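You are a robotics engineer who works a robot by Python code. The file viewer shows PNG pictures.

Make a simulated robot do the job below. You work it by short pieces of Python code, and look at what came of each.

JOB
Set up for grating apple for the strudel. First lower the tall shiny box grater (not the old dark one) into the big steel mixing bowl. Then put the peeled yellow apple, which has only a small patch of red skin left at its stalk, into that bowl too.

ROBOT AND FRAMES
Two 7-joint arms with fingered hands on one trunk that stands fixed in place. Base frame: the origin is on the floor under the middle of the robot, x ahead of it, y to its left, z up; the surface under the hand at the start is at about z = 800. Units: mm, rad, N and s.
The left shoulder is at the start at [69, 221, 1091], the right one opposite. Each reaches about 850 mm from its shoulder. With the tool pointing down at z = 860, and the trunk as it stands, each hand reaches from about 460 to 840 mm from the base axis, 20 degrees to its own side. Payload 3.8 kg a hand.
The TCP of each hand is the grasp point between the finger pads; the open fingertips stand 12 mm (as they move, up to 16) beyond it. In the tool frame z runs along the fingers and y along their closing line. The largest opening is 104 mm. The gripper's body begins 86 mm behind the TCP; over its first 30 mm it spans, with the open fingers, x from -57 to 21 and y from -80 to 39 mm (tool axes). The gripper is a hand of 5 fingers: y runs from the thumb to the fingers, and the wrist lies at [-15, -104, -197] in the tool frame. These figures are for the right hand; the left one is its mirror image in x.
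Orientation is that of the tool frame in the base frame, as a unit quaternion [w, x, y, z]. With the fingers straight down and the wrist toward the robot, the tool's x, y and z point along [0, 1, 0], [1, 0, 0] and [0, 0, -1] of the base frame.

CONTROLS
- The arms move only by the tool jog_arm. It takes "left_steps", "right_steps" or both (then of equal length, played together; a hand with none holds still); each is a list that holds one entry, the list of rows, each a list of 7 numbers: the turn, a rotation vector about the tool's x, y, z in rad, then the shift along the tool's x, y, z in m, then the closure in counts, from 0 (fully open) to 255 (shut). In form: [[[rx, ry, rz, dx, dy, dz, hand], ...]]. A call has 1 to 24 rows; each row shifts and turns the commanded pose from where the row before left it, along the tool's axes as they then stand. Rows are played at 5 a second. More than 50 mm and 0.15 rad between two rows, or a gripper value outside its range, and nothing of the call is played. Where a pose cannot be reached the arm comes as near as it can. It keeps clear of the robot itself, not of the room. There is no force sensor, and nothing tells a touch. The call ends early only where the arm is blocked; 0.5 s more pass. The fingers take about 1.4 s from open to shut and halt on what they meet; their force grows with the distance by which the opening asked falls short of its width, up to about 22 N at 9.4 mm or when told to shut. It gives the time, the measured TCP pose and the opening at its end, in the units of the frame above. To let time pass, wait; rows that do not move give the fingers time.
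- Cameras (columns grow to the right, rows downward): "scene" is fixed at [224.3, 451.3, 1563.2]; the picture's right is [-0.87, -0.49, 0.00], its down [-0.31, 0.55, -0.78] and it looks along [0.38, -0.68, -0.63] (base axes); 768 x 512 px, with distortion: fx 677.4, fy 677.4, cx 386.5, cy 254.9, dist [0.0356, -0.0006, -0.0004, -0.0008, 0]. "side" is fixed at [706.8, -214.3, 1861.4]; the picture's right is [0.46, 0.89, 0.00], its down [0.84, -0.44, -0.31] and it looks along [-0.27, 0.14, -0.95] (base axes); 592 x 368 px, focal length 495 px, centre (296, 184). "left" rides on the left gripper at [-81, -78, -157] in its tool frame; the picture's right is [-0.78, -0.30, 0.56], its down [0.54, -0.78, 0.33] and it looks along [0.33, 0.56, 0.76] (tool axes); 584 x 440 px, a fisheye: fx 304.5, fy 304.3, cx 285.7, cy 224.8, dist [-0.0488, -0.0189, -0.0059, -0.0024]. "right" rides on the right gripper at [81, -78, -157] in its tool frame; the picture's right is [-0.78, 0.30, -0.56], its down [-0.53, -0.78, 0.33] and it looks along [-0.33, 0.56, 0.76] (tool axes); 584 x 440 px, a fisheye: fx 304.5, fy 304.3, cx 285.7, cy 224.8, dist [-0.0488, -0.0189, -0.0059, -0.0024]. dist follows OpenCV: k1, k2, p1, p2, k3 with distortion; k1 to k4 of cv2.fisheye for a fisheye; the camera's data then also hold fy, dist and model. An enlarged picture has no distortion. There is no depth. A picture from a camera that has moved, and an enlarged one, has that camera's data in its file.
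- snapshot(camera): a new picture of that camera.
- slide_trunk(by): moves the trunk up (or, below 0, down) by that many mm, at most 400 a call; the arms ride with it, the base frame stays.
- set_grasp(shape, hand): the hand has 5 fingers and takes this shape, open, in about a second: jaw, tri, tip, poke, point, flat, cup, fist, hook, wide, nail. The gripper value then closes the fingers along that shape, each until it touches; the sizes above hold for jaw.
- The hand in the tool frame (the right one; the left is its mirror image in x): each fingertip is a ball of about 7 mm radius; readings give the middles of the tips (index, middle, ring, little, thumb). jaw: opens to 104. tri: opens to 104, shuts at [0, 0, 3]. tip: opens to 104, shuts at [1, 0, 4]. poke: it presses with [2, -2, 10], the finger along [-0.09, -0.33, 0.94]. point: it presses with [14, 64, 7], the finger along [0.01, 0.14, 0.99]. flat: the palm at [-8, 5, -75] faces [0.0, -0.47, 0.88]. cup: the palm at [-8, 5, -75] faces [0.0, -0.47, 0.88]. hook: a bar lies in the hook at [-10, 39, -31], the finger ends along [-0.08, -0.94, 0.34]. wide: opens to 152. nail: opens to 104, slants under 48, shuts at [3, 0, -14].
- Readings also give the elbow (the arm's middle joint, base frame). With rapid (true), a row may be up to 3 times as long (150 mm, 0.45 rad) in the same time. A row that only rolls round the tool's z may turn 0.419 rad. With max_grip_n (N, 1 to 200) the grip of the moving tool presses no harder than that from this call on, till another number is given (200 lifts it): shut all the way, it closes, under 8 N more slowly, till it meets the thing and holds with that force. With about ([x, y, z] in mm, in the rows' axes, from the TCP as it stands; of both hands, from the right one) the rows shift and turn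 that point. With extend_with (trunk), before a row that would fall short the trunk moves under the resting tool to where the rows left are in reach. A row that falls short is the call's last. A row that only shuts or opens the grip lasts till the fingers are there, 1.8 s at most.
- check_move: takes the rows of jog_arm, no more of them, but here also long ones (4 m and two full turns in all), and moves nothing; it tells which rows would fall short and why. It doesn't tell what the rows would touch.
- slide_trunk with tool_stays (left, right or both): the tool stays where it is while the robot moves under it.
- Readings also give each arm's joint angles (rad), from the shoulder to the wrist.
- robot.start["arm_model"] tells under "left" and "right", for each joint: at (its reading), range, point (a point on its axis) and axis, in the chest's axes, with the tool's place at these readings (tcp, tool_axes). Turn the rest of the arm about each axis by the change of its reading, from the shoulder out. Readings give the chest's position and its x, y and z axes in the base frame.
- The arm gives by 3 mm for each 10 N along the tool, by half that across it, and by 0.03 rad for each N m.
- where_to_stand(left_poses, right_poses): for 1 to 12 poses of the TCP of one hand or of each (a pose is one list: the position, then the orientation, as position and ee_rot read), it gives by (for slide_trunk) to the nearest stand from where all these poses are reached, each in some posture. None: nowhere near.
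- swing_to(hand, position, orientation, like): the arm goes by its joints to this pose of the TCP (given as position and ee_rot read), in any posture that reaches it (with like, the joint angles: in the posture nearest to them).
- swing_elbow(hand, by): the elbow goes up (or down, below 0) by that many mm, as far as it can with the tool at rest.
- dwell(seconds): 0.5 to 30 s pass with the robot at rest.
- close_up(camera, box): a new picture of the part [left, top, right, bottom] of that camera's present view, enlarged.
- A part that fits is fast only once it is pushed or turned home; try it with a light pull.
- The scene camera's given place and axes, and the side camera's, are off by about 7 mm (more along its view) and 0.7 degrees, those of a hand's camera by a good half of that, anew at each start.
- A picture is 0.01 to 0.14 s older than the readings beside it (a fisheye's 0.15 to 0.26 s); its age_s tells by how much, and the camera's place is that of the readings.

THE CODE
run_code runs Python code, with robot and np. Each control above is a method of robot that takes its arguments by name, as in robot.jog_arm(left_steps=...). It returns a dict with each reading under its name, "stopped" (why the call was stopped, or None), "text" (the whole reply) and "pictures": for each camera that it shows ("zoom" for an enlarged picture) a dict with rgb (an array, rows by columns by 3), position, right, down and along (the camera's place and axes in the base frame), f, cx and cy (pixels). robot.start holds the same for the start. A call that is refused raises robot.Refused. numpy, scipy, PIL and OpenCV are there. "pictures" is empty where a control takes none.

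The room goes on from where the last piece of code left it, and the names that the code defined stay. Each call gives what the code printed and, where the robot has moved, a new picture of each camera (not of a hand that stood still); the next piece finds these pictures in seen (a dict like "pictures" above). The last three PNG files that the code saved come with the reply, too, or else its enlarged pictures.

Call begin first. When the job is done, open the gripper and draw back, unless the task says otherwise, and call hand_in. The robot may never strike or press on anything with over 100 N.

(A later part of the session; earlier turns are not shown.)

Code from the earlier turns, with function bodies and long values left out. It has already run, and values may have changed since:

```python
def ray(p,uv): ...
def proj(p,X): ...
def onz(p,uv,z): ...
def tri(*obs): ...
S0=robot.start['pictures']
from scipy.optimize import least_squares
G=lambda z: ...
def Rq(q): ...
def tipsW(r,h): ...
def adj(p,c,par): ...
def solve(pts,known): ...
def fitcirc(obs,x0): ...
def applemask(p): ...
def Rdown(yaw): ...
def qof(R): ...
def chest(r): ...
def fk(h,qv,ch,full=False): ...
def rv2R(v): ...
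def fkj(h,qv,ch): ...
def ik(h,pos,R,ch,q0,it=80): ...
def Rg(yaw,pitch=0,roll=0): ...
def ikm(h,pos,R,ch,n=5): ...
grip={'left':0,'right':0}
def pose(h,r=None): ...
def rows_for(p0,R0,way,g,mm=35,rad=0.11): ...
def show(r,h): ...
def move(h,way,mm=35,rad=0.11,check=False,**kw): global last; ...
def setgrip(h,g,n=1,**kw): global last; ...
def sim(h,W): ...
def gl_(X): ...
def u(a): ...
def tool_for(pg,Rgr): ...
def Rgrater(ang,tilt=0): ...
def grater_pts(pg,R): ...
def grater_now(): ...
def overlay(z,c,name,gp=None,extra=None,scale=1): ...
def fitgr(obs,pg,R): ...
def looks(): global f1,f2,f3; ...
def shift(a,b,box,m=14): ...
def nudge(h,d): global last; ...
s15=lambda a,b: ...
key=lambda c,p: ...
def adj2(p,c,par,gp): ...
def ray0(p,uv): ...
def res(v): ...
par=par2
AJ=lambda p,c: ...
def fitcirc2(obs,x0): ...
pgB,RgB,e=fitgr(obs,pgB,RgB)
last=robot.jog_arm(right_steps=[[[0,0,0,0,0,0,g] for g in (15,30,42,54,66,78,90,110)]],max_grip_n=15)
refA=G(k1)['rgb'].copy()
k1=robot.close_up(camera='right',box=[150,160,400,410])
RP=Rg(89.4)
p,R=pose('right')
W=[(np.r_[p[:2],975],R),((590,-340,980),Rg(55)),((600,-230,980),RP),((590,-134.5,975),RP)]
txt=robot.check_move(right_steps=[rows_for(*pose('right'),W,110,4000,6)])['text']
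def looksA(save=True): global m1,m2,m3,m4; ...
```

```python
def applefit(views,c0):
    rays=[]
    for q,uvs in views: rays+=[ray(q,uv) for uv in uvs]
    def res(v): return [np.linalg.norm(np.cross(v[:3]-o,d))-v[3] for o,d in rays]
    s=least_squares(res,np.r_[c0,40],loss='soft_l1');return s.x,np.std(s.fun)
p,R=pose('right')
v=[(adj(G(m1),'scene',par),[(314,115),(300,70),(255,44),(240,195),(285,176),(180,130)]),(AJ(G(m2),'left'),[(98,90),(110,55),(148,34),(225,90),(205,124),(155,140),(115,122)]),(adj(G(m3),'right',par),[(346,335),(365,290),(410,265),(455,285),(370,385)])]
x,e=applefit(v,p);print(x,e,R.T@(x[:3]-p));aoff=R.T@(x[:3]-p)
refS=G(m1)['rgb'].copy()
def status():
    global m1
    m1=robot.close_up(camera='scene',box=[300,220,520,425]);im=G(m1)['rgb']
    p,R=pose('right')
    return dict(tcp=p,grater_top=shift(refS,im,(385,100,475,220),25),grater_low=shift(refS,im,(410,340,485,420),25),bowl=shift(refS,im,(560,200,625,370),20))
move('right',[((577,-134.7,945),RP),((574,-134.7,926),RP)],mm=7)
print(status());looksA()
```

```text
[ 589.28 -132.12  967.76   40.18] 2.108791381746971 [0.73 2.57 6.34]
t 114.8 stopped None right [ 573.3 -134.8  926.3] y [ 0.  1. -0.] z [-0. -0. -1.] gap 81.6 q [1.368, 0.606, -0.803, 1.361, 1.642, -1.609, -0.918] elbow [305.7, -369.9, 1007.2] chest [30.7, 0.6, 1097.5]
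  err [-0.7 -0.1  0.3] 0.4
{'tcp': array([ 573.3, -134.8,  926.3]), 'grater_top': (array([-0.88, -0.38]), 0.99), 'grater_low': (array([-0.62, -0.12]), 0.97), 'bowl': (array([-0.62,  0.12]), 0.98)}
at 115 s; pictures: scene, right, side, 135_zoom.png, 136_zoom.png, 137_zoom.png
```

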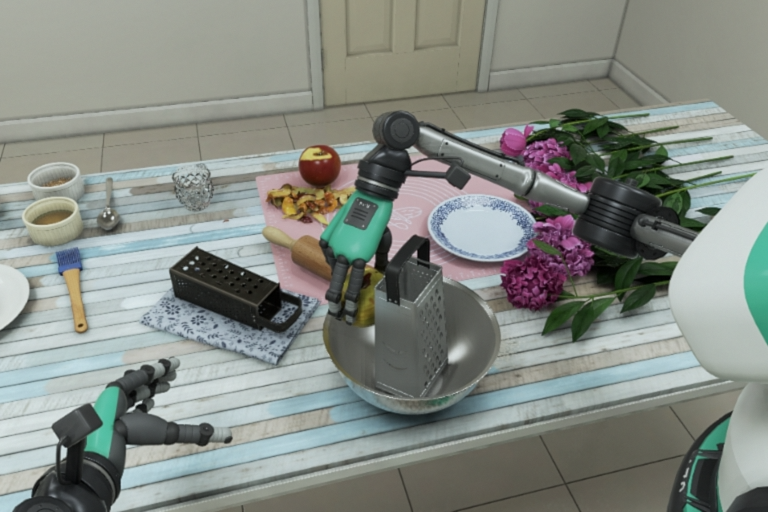

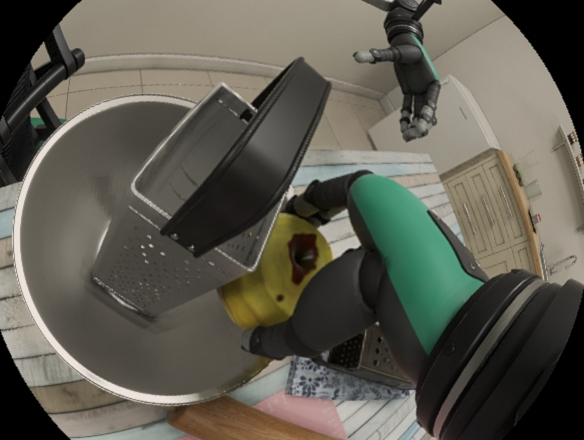

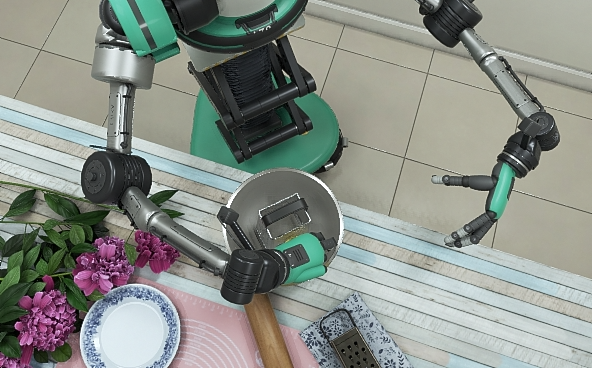

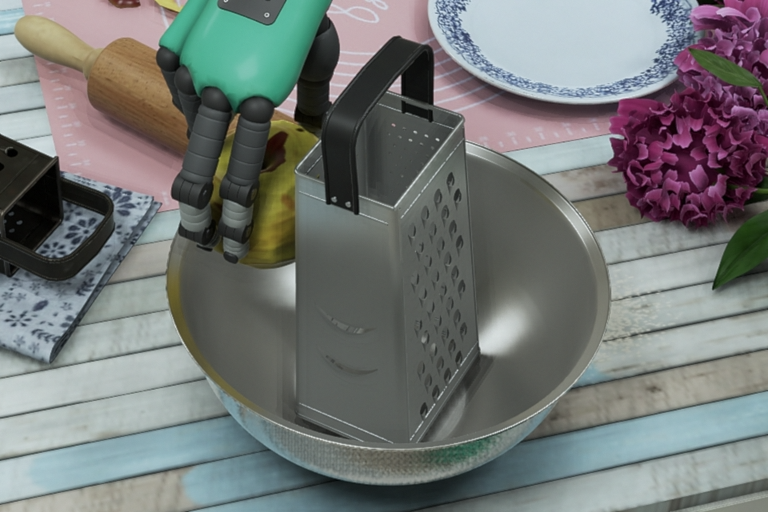

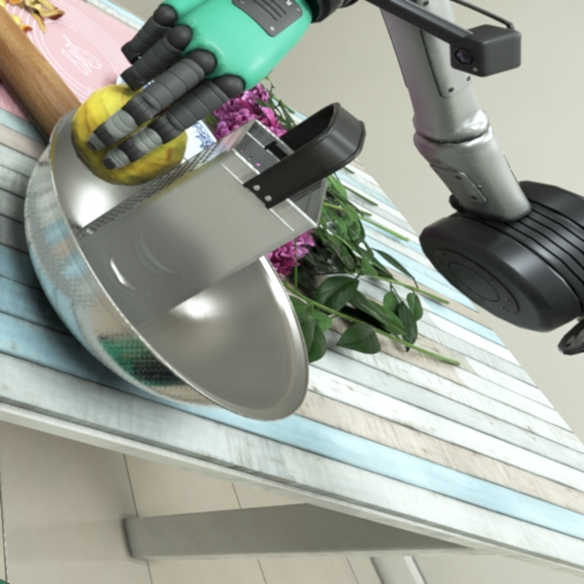

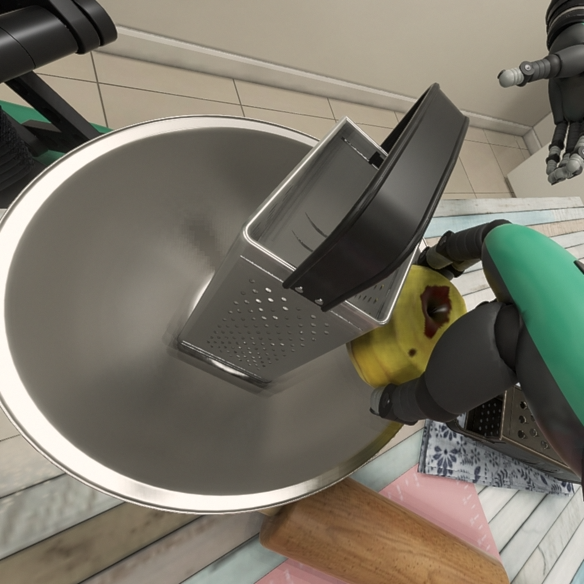

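```python
refS=G(m1)['rgb'].copy()
for d in ([-2.5,0,-3],[-2,0,-5],[-1.5,0,-4],[-1,0,-4]):
    nudge('right',d);s=status();print(s)
    if np.linalg.norm(s['bowl'][0])>4 or last['stopped']: break
looksA()
```

```text
{'tcp': array([ 571. , -134.5,  923.2]), 'grater_top': (array([1.62, 0.38]), 0.99), 'grater_low': (array([ 0.12, -0.12]), 0.99), 'bowl': (array([-0.12, -0.12]), 1.0)}
{'tcp': array([ 570. , -134.4,  920.3]), 'grater_top': (array([8.62, 2.38]), 0.91), 'grater_low': (array([ 0.12, -0.12]), 0.93), 'bowl': (array([-0.38, -0.12]), 0.99)}
{'tcp': array([ 568.4, -133.6,  914.4]), 'grater_top': (array([13.38,  3.88]), 0.86), 'grater_low': (array([-0.12,  0.12]), 0.9), 'bowl': (array([-0.62, -0.12]), 0.99)}
{'tcp': array([ 567.1, -134.8,  910.8]), 'grater_top': (array([16.62,  5.62]), 0.82), 'grater_low': (array([-0.38,  0.38]), 0.87), 'bowl': (array([-0.62, -0.12]), 0.99)}
at 117 s; pictures: scene, right, side, 147_zoom.png, 148_zoom.png, 149_zoom.png
```

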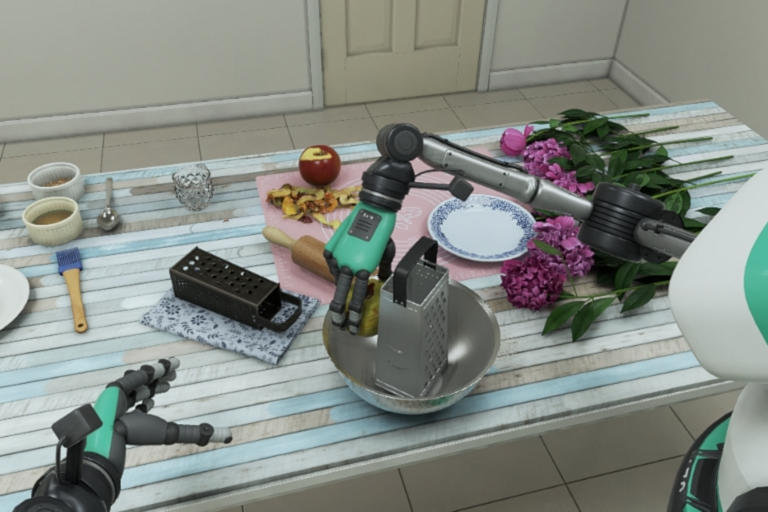

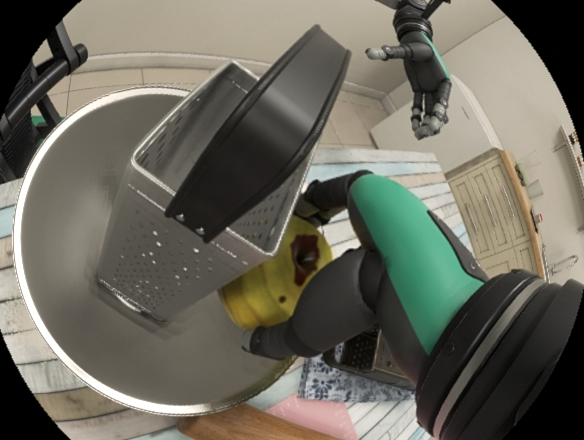

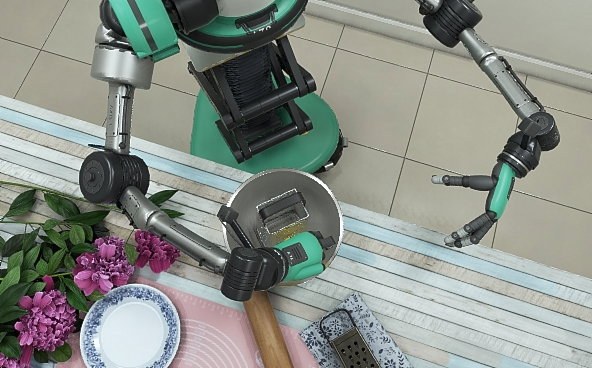

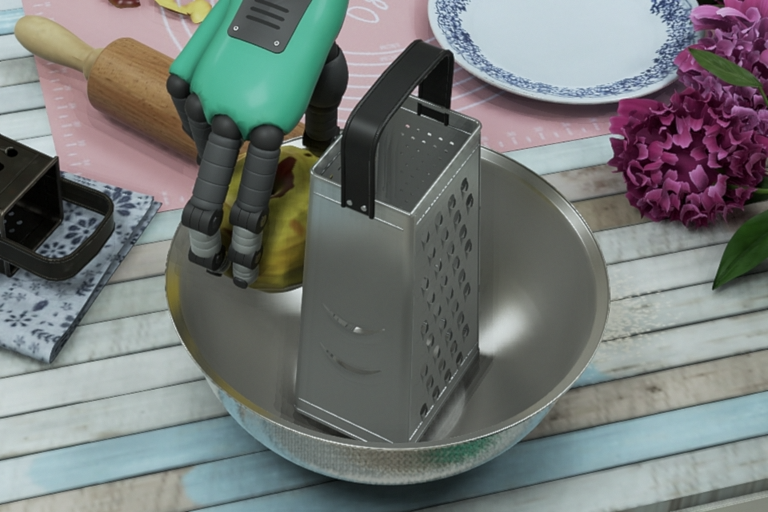

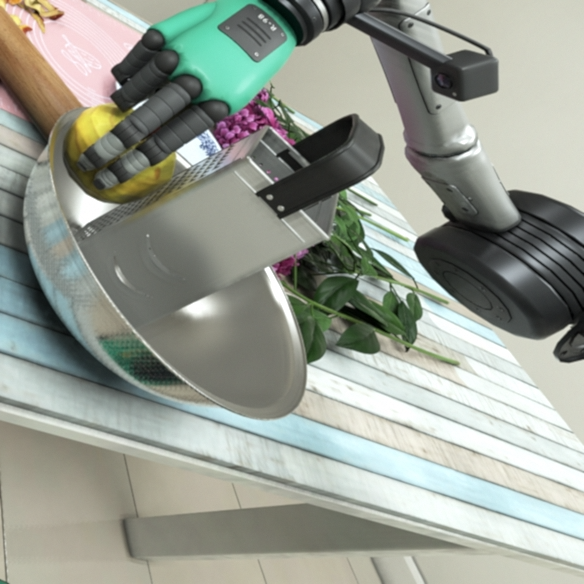

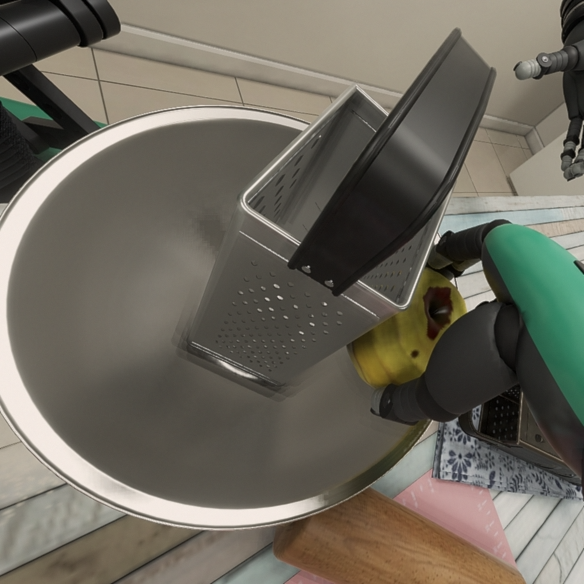

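```python
def status():
    global m1
    m1=robot.close_up(camera='scene',box=[300,220,520,425]);im=G(m1)['rgb']
    p,R=pose('right')
    ia=G(robot.close_up(camera='right',box=[150,160,400,410]))['rgb']
    return dict(tcp=p,grater_top=shift(refS,im,(385,110,470,220),45),grater_low=shift(refS,im,(410,370,485,420),25),bowl=shift(refS,im,(560,200,625,370),20),bowlfront=shift(refS,im,(300,445,480,490),15),apple=shift(refA,ia,(295,150,365,285),25))
for d in ([-0.8,0,-4],[-0.7,0,-4],[-0.7,0,-4],[-0.7,0,-4]):
    nudge('right',d);s=status();print(s)
    if np.linalg.norm(s['bowl'][0])>4 or last['stopped'] or s['grater_top'][0][0]>34: break
looksA()
```

```text
{'tcp': array([ 566.2, -135.7,  907.6]), 'grater_top': (array([20.62,  7.62]), 0.74), 'grater_low': (array([-0.12,  0.12]), 0.88), 'bowl': (array([-0.62, -0.12]), 0.98), 'bowlfront': (array([-0.12, -0.38]), 0.99), 'apple': (array([1.38, 1.12]), 0.82)}
{'tcp': array([ 564.3, -134.2,  902.2]), 'grater_top': (array([25.62,  9.38]), 0.7), 'grater_low': (array([ 0.62, -0.38]), 0.83), 'bowl': (array([-0.62, -0.12]), 0.98), 'bowlfront': (array([-0.12, -0.38]), 0.99), 'apple': (array([0.12, 0.62]), 0.86)}
{'tcp': array([ 564.8, -135. ,  898. ]), 'grater_top': (array([30.62, 10.88]), 0.68), 'grater_low': (array([0.62, 0.12]), 0.78), 'bowl': (array([-0.62, -0.12]), 0.97), 'bowlfront': (array([-0.12, -0.38]), 0.99), 'apple': (array([-0.62, -0.38]), 0.9)}
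{'tcp': array([ 563.8, -134.7,  894.8]), 'grater_top': (array([34.88, 13.62]), 0.65), 'grater_low': (array([0.88, 0.38]), 0.75), 'bowl': (array([-0.62, -0.12]), 0.96), 'bowlfront': (array([-0.12, -0.38]), 0.99), 'apple': (array([0.12, 0.12]), 0.91)}
at 119 s; pictures: scene, right, side, 163_zoom.png, 164_zoom.png, 165_zoom.png
```

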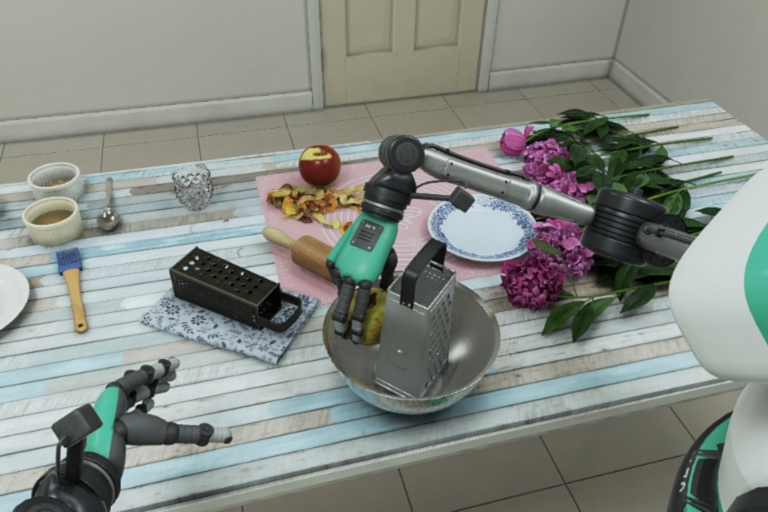

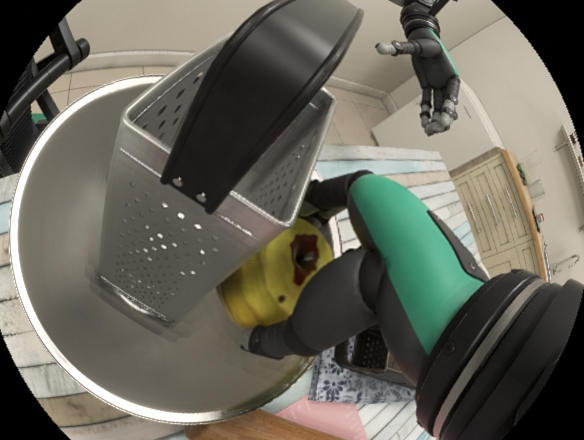

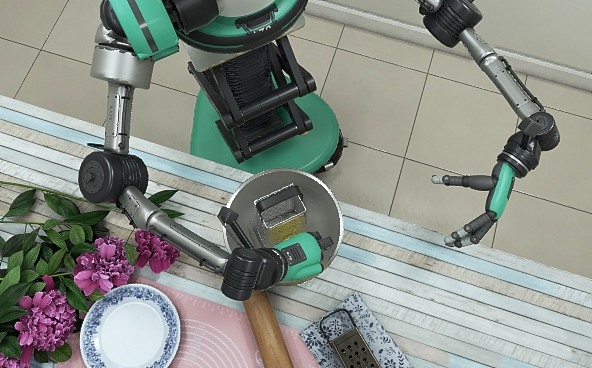

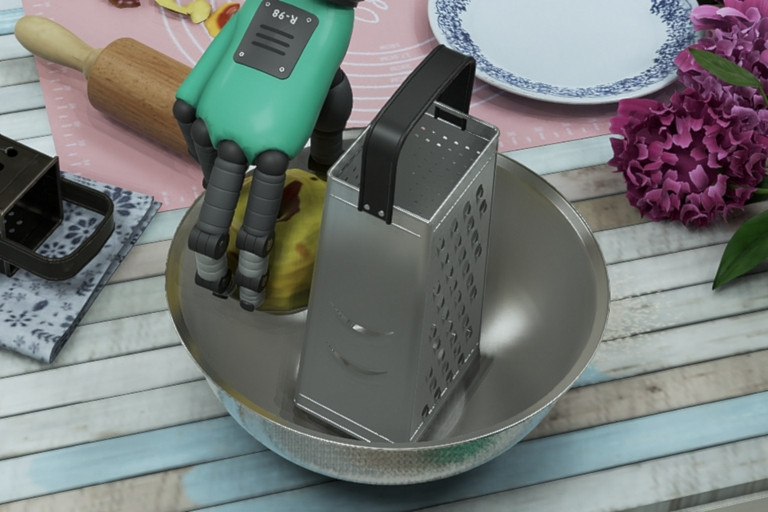

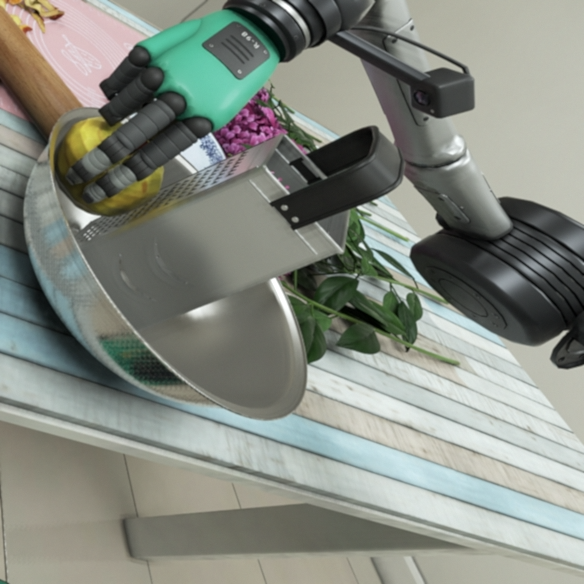

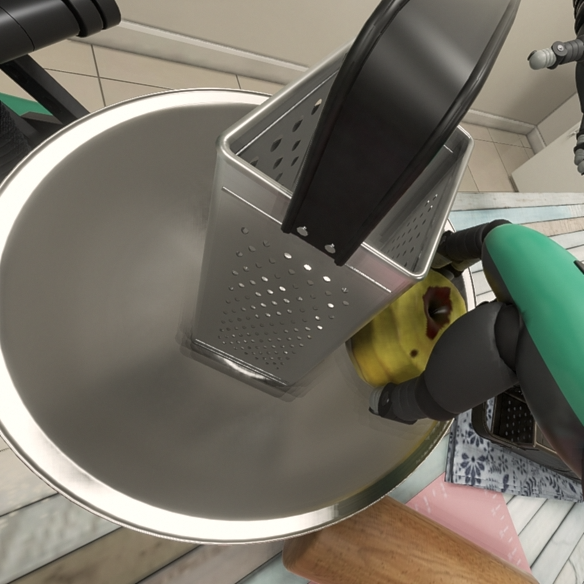

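```python
refS=G(m1)['rgb'].copy()
def status():
    global m1
    m1=robot.close_up(camera='scene',box=[300,220,520,425]);im=G(m1)['rgb']
    p,R=pose('right')
    ia=G(robot.close_up(camera='right',box=[150,160,400,410]))['rgb']
    return dict(tcp=p,grater_top=shift(refS,im,(420,120,495,235),30),bowl=shift(refS,im,(560,200,625,370),20),bowlfront=shift(refS,im,(300,445,480,490),15),apple=shift(refA2,ia,(300,190,365,285),25))
refA2=G(robot.close_up(camera='right',box=[150,160,400,410]))['rgb'].copy()
for d in ([0.5,0,-3],[0.5,0,-3],[0.3,0,-3]):
    nudge('right',d);s=status();print(s)
    if np.linalg.norm(s['bowl'][0])>0.9 or np.linalg.norm(s['apple'][0])>2.5 or last['stopped'] or s['grater_top'][0][0]>10: break
looksA()
```

```text
{'tcp': array([ 564.1, -135.4,  892.1]), 'grater_top': (array([2.62, 0.88]), 0.96), 'bowl': (array([-0.38, -0.12]), 0.99), 'bowlfront': (array([-0.12, -0.38]), 0.99), 'apple': (array([-0.88, -0.62]), 0.99)}
{'tcp': array([ 563.7, -134.3,  889.6]), 'grater_top': (array([6.38, 1.88]), 0.88), 'bowl': (array([-1.12, -0.12]), 0.98), 'bowlfront': (array([-0.38, -0.88]), 0.98), 'apple': (array([ 0.12, -0.88]), 0.99)}
at 120 s; pictures: scene, right, side, 174_zoom.png, 175_zoom.png, 176_zoom.png
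```

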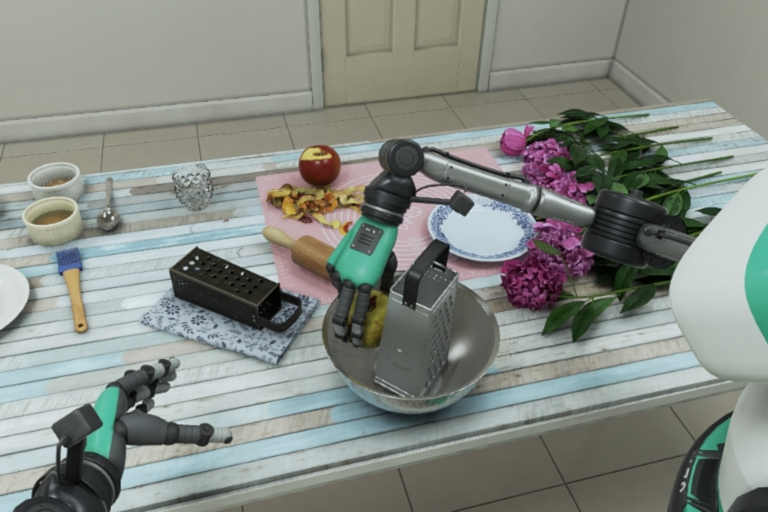

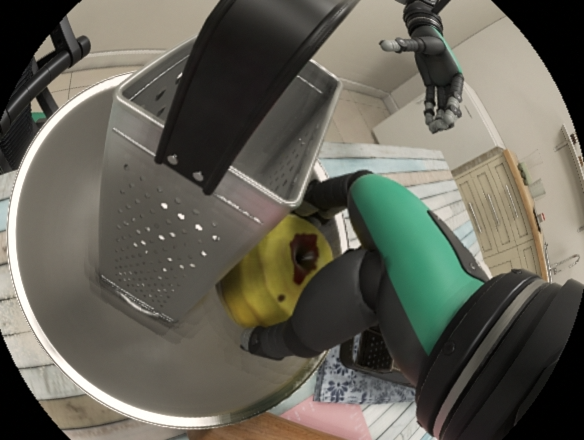

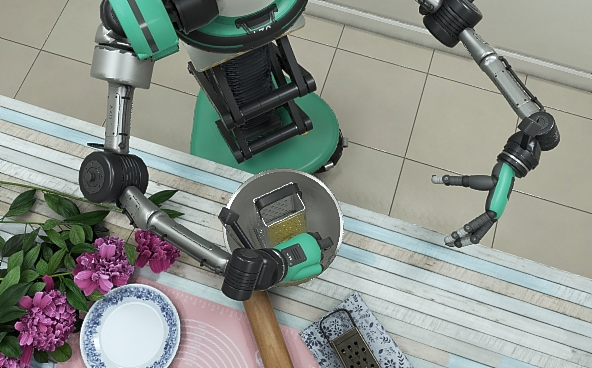

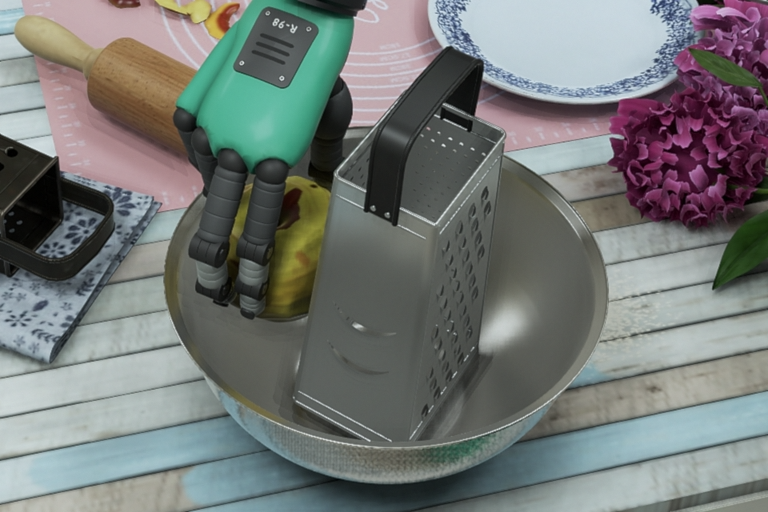

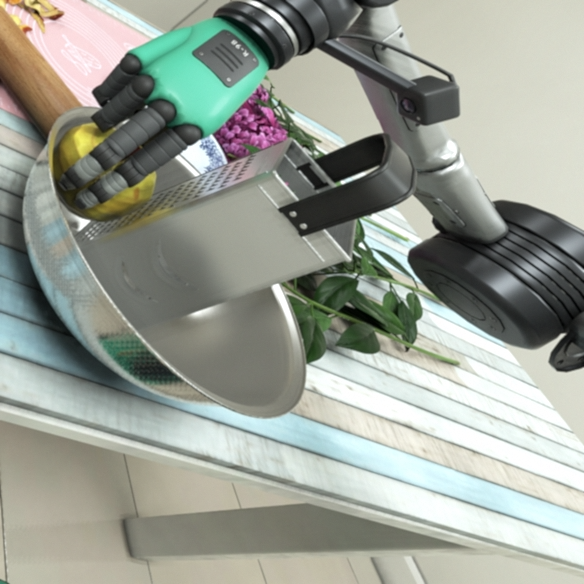

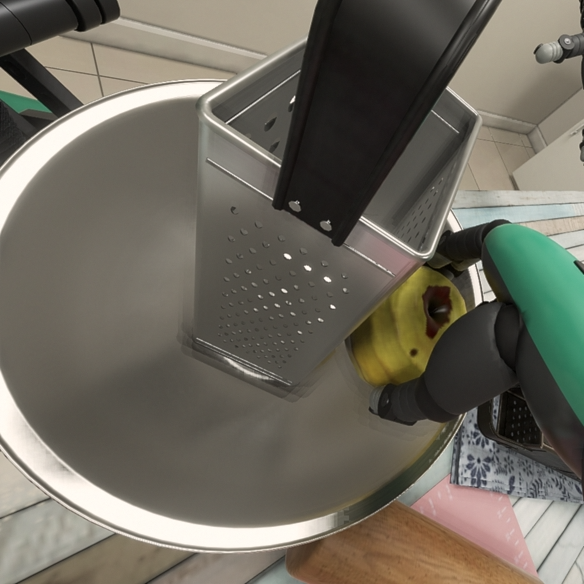

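```python
refS=G(m1)['rgb'].copy()
for gs in ([80,68,60],[52,44,44],[34,34,34]):
    last=robot.jog_arm(right_steps=[[[0,0,0,0,0,0,g] for g in gs]]);grip['right']=gs[-1]
    s=status();print(last['right_finger_gap'],last['right_fingertips'][0],last['right_fingertips'][4],s)
    if s['grater_top'][0][0]>15: break
last=robot.dwell(seconds=2);print(status())
looksA()
```

```text
80.9 [8.1, 49.6, 3.3] [0.9, -44.7, 2.9] {'tcp': array([ 565. , -134.8,  888.8]), 'grater_top': (array([0.62, 0.12]), 0.98), 'bowl': (array([-0.62, -0.12]), 1.0), 'bowlfront': (array([-0.12, -0.38]), 0.99), 'apple': (array([-0.38, -0.62]), 0.98)}
82.2 [8.4, 50.0, 4.8] [1.0, -46.6, 2.9] {'tcp': array([ 565. , -134.6,  889. ]), 'grater_top': (array([3.12, 0.88]), 0.95), 'bowl': (array([-0.38, -0.12]), 1.0), 'bowlfront': (array([-0.12, -0.62]), 0.99), 'apple': (array([-1.62, -4.38]), 0.93)}
87.9 [9.1, 52.2, 5.3] [0.8, -50.1, 4.2] {'tcp': array([ 565. , -134.8,  888.9]), 'grater_top': (array([3.62, 1.12]), 0.94), 'bowl': (array([-0.12, -0.12]), 1.0), 'bowlfront': (array([-0.12, -0.62]), 0.99), 'apple': (array([  2.62, -11.62]), 0.9)}
{'tcp': array([ 565. , -134.7,  888.9]), 'grater_top': (array([3.88, 1.12]), 0.93), 'bowl': (array([-0.12, -0.12]), 0.99), 'bowlfront': (array([-0.12, -0.88]), 0.99), 'apple': (array([  5.62, -19.38]), 0.84)}
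at 126 s; pictures: scene, right, side, 190_zoom.png, 191_zoom.png, 192_zoom.png
```

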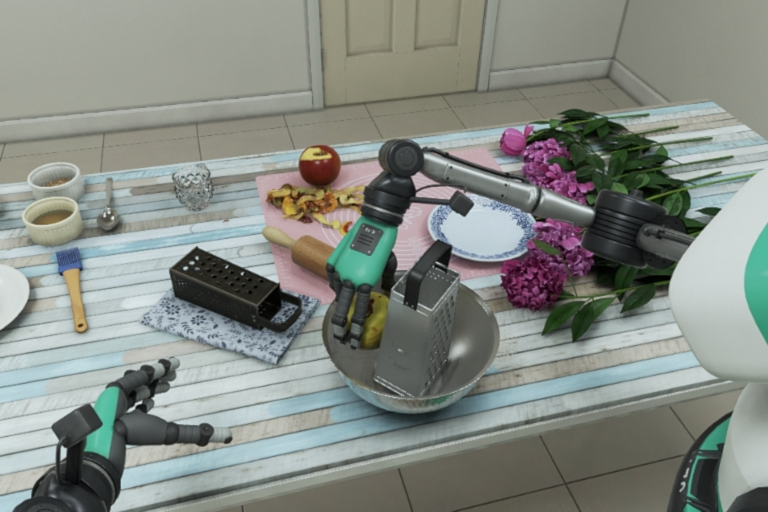

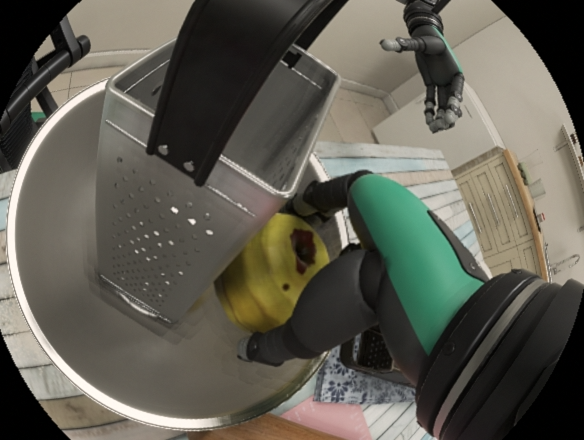

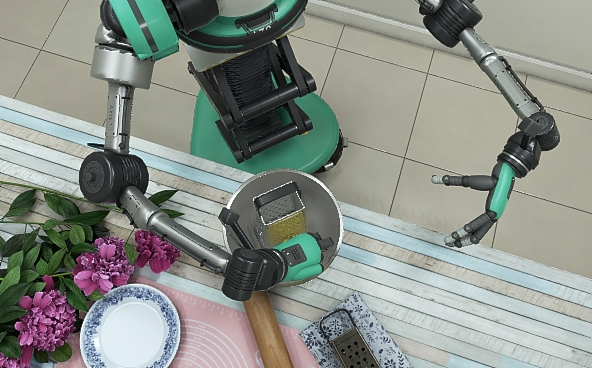

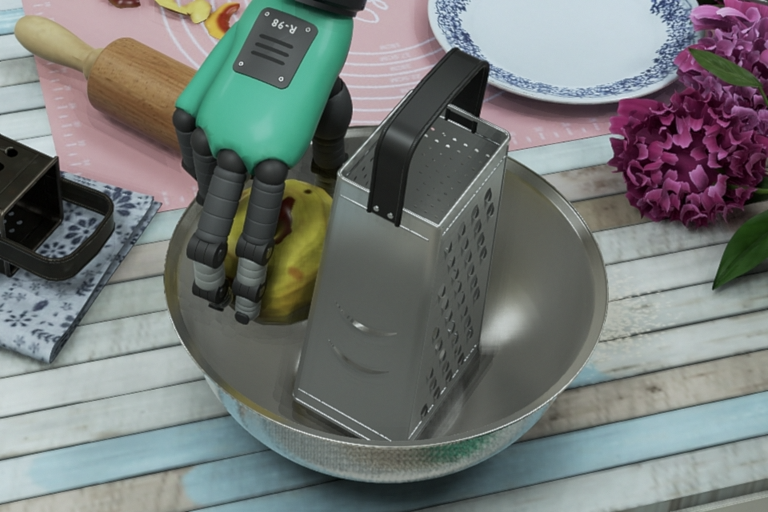

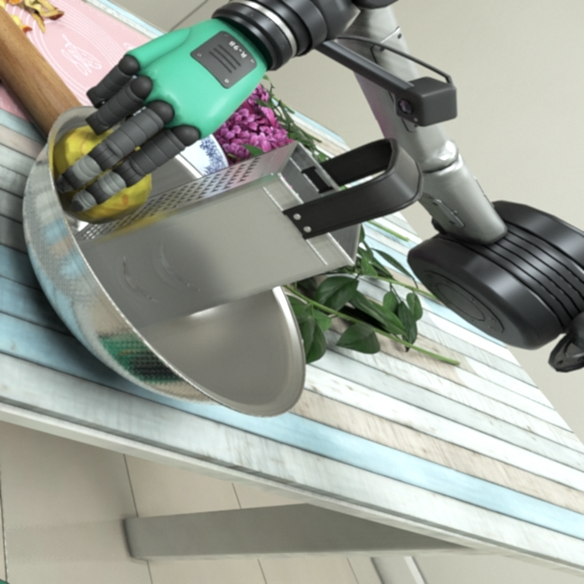

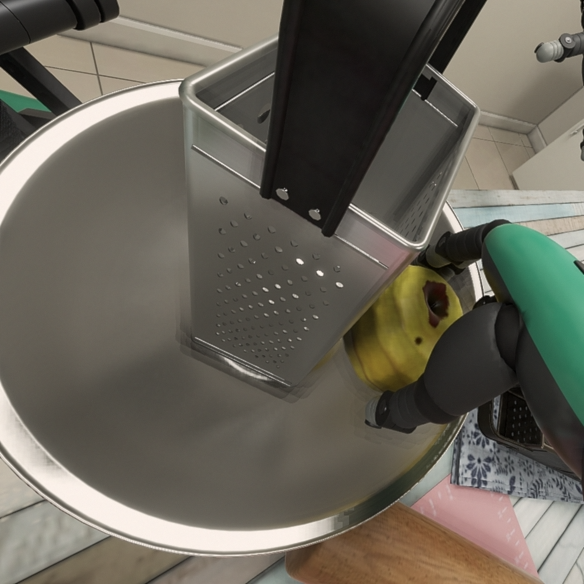

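```python
refS=G(m1)['rgb'].copy();refA2=G(robot.close_up(camera='right',box=[150,160,400,410]))['rgb'].copy()
last=robot.jog_arm(right_steps=[[[0,0,0,0,0,0,g] for g in (22,14,14)]]);grip['right']=14
print(last['right_finger_gap'],status())
for k in range(3):
    last=robot.dwell(seconds=3);print(last['time_s'],status())
looksA()
```

```text
97.7 {'tcp': array([ 565. , -134.8,  889. ]), 'grater_top': (array([3.12, 1.12]), 0.96), 'bowl': (array([0.12, 0.12]), 1.0), 'bowlfront': (array([0.12, 0.12]), 1.0), 'apple': (array([-2.62, -8.12]), 0.95)}
129.8 {'tcp': array([ 565. , -134.8,  889. ]), 'grater_top': (array([3.12, 1.12]), 0.96), 'bowl': (array([ 0.12, -0.12]), 1.0), 'bowlfront': (array([ 0.12, -0.12]), 1.0), 'apple': (array([ 0.38, -5.62]), 0.94)}
132.8 {'tcp': array([ 565. , -134.8,  889. ]), 'grater_top': (array([2.88, 1.12]), 0.96), 'bowl': (array([ 0.12, -0.12]), 1.0), 'bowlfront': (array([ 0.12, -0.12]), 1.0), 'apple': (array([ 0.38, -5.62]), 0.94)}
135.8 {'tcp': array([ 565. , -134.8,  889. ]), 'grater_top': (array([3.12, 1.12]), 0.96), 'bowl': (array([ 0.12, -0.12]), 1.0), 'bowlfront': (array([ 0.12, -0.12]), 1.0), 'apple': (array([ 0.38, -5.62]), 0.93)}
at 136 s; pictures: scene, right, side, 207_zoom.png, 208_zoom.png, 209_zoom.png
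```

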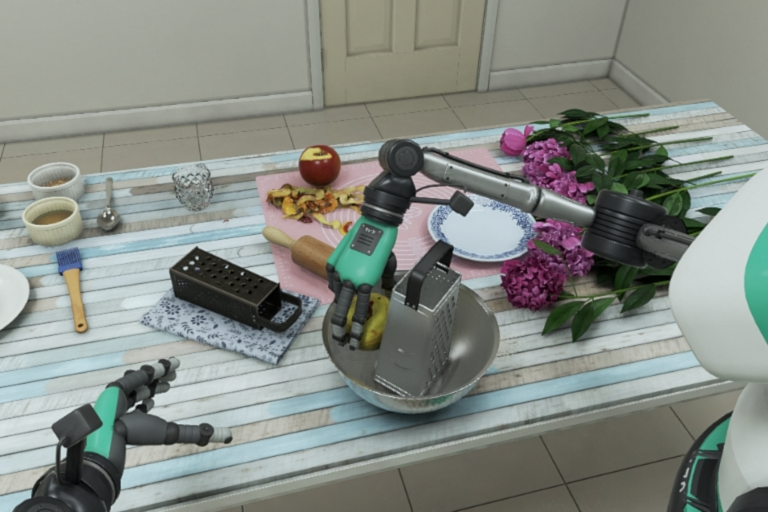

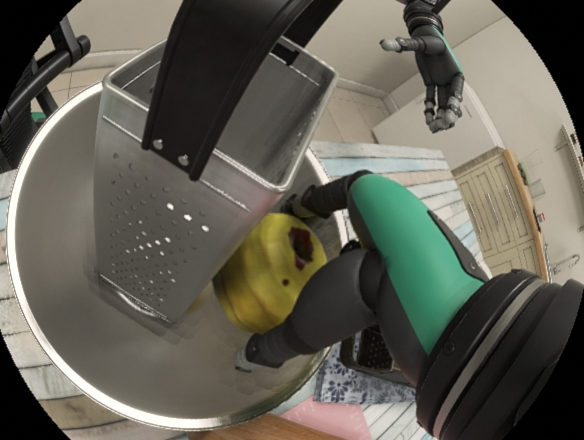

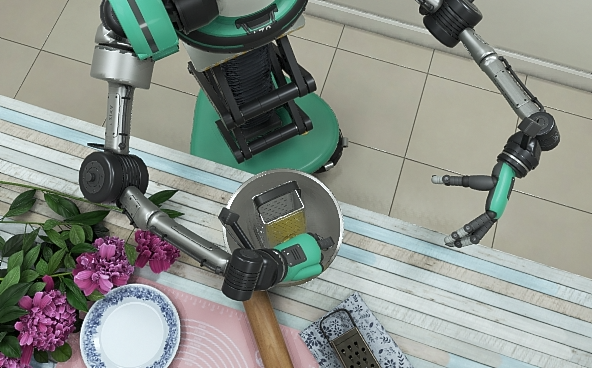

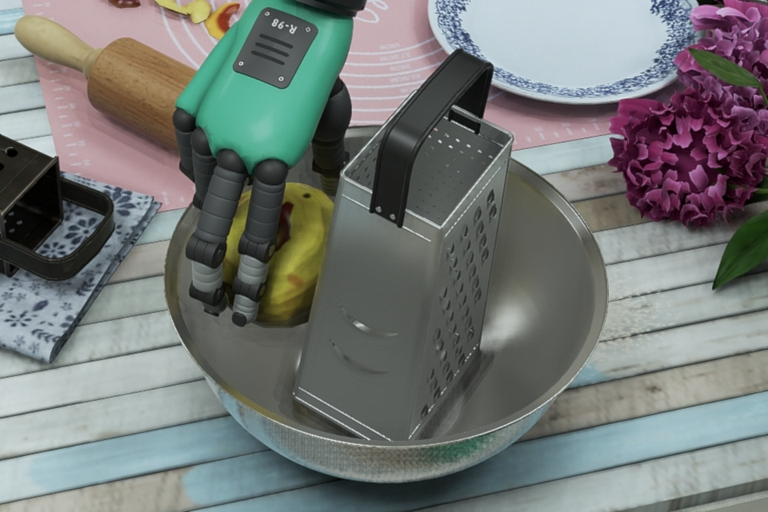

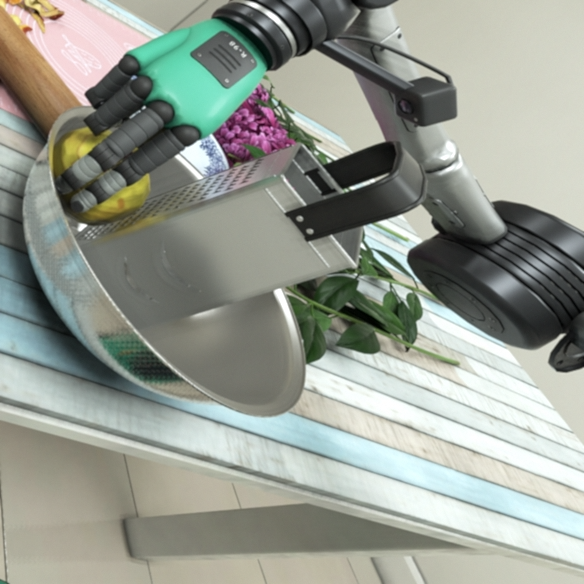

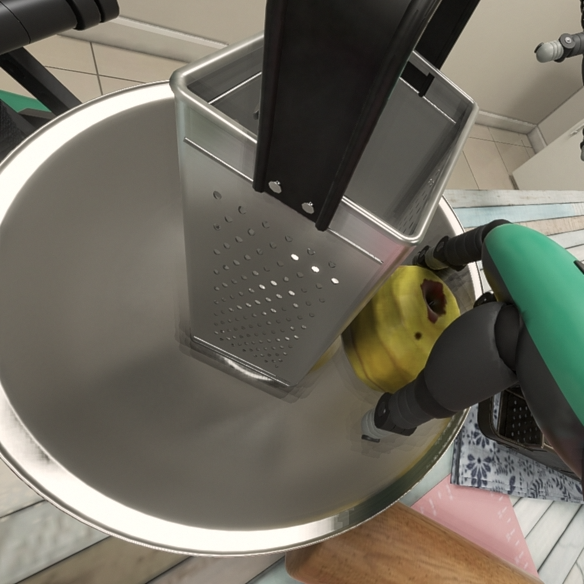

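```python
refS=G(m1)['rgb'].copy()
p,R=pose('right')
move('right',[(p+[0,0,20],R),(p+[3,0,50],R)],mm=6)
print(status())
grip['right']=0
W=[(p+[20,-5,130],R),((580,-280,1060),Rg(60)),((500,-370,1110),Rg(15))]
txt=robot.check_move(right_steps=[rows_for(*pose('right'),W,0,4000,6)])['text'];print(txt)
if 'every row' in txt: move('right',W,mm=20)
print(status())
n1=robot.close_up(camera='side',box=[215,160,355,295])
n2=robot.close_up(camera='left',box=[355,200,525,390])
n3=robot.close_up(camera='scene',box=[300,220,520,425])
```

```text
t 138.1 stopped None right [ 567.4 -134.   938.7] y [ 0.  1. -0.] z [-0.  0. -1.] gap 96.9 q [1.37, 0.609, -0.78, 1.388, 1.644, -1.63, -0.89] elbow [307.2, -372.0, 1009.8] chest [30.6, 0.8, 1097.6]
  err [-0.6  0.8 -0.3] 0.0
{'tcp': array([ 567.4, -134. ,  938.7]), 'grater_top': (array([ 0.12, -0.12]), 0.99), 'bowl': (array([0.12, 0.12]), 0.92), 'bowlfront': (array([0.12, 0.12]), 1.0), 'apple': (array([-16.62,  25.38]), 0.45)}
every row is in reach
right fingertips at the last pose, as now bent (base frame): [[550.0, -348.0, 1106.0], [556.0, -364.0, 1106.0], [499.0, -397.0, 1165.0], [501.0, -408.0, 1172.0], [445.0, -385.0, 1107.0]]
t 142.8 stopped None right [ 498.9 -370.2 1110.9] y [0.97 0.25 0.01] z [ 0.01 -0.   -1.  ] gap 96.8 q [1.466, 1.271, -0.539, 1.773, 1.496, -1.667, 0.162] elbow [170.6, -496.8, 1086.7] chest [29.8, 0.2, 1101.3]
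  err [-1.1 -0.2  0.9] 0.56
{'tcp': array([ 498.9, -370.2, 1110.9]), 'grater_top': (array([ 0.12, -0.12]), 0.99), 'bowl': (array([0.12, 0.12]), 0.94), 'bowlfront': (array([0.12, 0.12]), 1.0), 'apple': (array([ 3.62, -9.38]), 0.72)}
at 143 s; pictures: scene, right, side, 218_zoom.png, 219_zoom.png, 220_zoom.png
```

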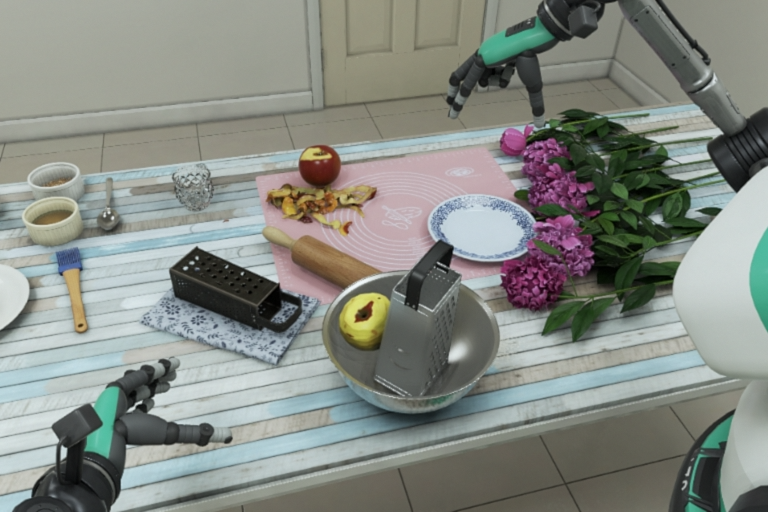

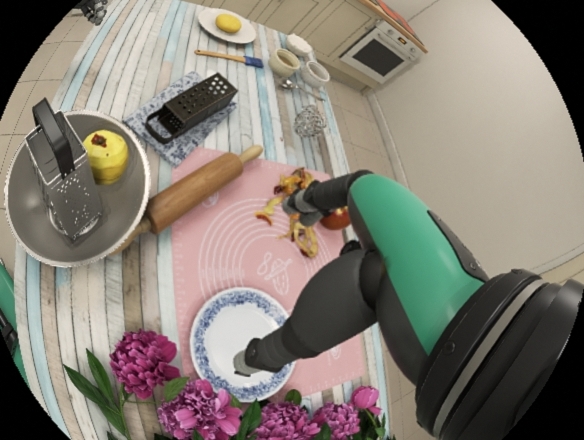

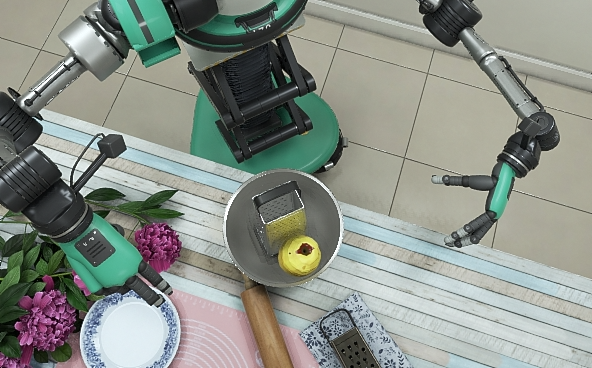

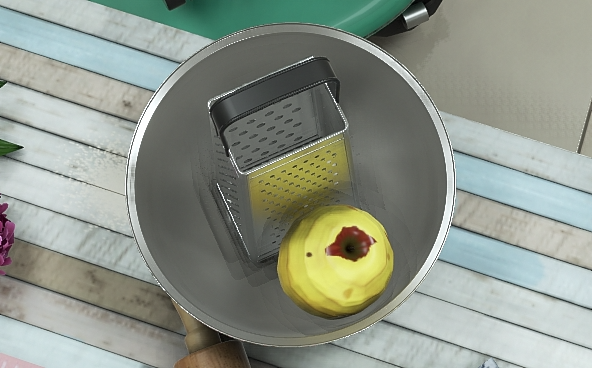

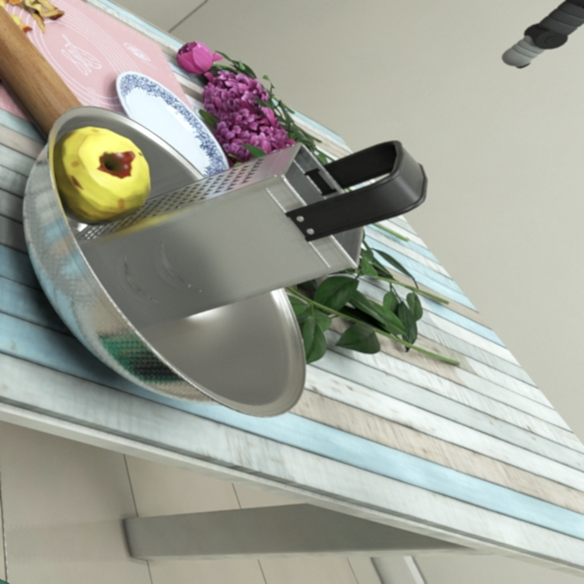

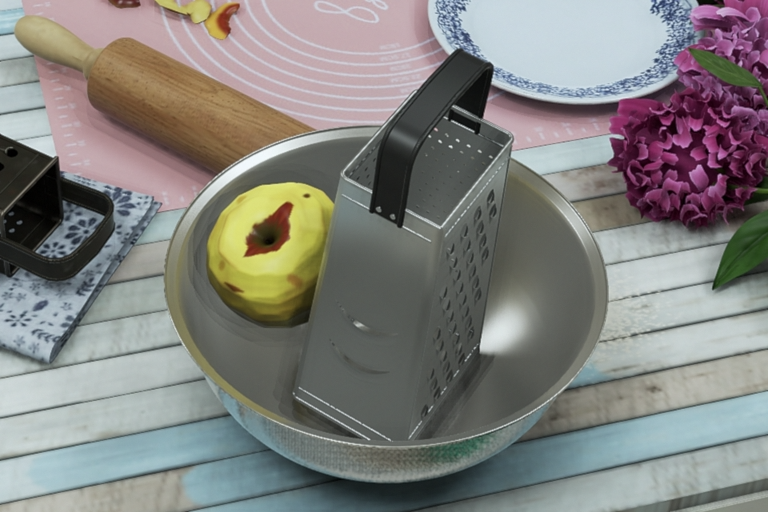

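```python
refS=G(n3)['rgb'].copy()
last=robot.dwell(seconds=20)
n4=robot.close_up(camera='scene',box=[300,220,520,425]);im=G(n4)['rgb']
print('drift px',shift(refS,im,(420,120,510,235),20),shift(refS,im,(225,190,320,300),20),shift(refS,im,(560,200,625,370),20))
N1,N2,N3=adj(G(n1),'side',par),AJ(G(n2),'left'),adj(G(n3),'scene',par)
print('apple',applefit([(N1,[(277,265),(394,262),(335,206),(335,318),(295,222),(378,300)]),(N2,[(54,165),(151,180),(95,127),(100,222)]),(N3,[(207,255),(280,182),(275,326),(228,203),(228,303)])],[560,-130,880]))
obs=[(N1,4,(241,174)),(N1,7,(348,127)),(N1,5,(208,102)),(N3,7,(340,174)),(N3,6,(443,231)),(N3,5,(514,134)),(N3,3,(292,398)),(N3,1,(480,349)),(N1,0,(254,263))]
pgC,RgC,e=fitgr(obs,pgB,RgB);print('grater',pgC,'tilt',np.degrees(np.arccos(RgC[2,2])),e)
now=robot.snapshot(camera='scene')['pictures']['scene']['rgb'];st=S0['scene']['rgb']
for n,b in dict(plate=(432,225,458,255),peony1=(505,255,565,305),peony2=(540,215,595,270),peony3=(525,145,590,205),leaves=(600,160,665,280),brush=(55,250,90,330),cups=(25,165,85,245),glass=(175,165,210,185),pin=(325,250,365,275)).items():
    print(n,shift(st,now,b,10))
print(last['left_finger_gap'],last['right_finger_gap'],last['left_position'],last['right_position'])
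```

```text
drift px (array([ 0.12, -0.12]), 1.0) (array([-0.12,  0.12]), 1.0) (array([0.12, 0.12]), 1.0)
apple (array([ 563.23, -130.19,  880.19,   40.35]), np.float64(2.032892001143759))
grater [ 493.03 -133.05  817.15] tilt 5.571501652077742 0.9381375953919147
plate (array([-0.38,  0.38]), 0.62)
peony1 (array([-0.12, -0.12]), 0.99)
peony2 (array([0.12, 0.12]), 0.99)
peony3 (array([-0.12,  0.12]), 0.99)
leaves (array([ 0.12, -0.12]), 1.0)
brush (array([-0.12,  0.12]), 1.0)
cups (array([-0.12,  0.12]), 1.0)
glass (array([-0.12, -0.12]), 0.99)
pin (array([0.38, 0.12]), 1.0)
101.8 96.8 [621.3, 139.3, 965.9] [499.1, -370.1, 1110.8]
at 166 s; pictures: scene, side, 223_zoom.png
```

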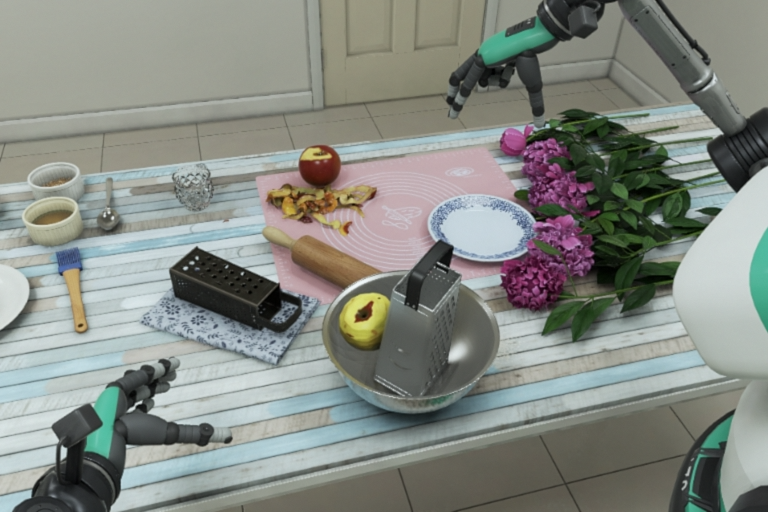

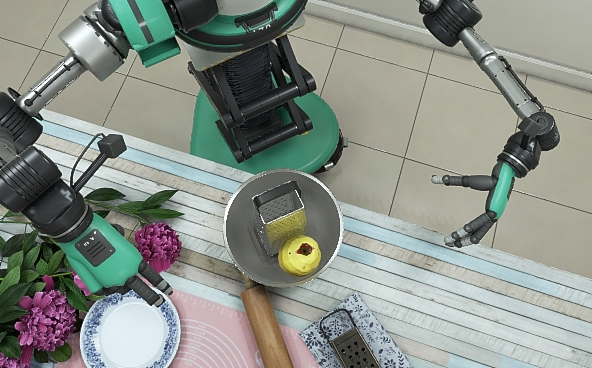

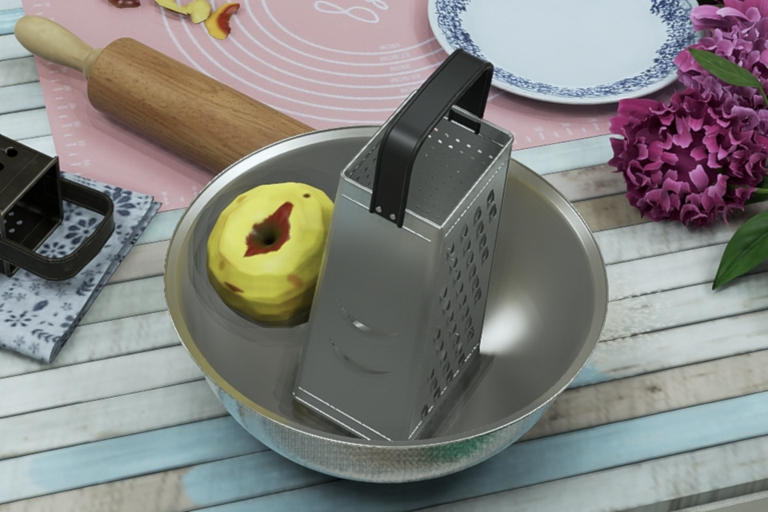

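Request:
hand_in()

```text
Handed in.
```

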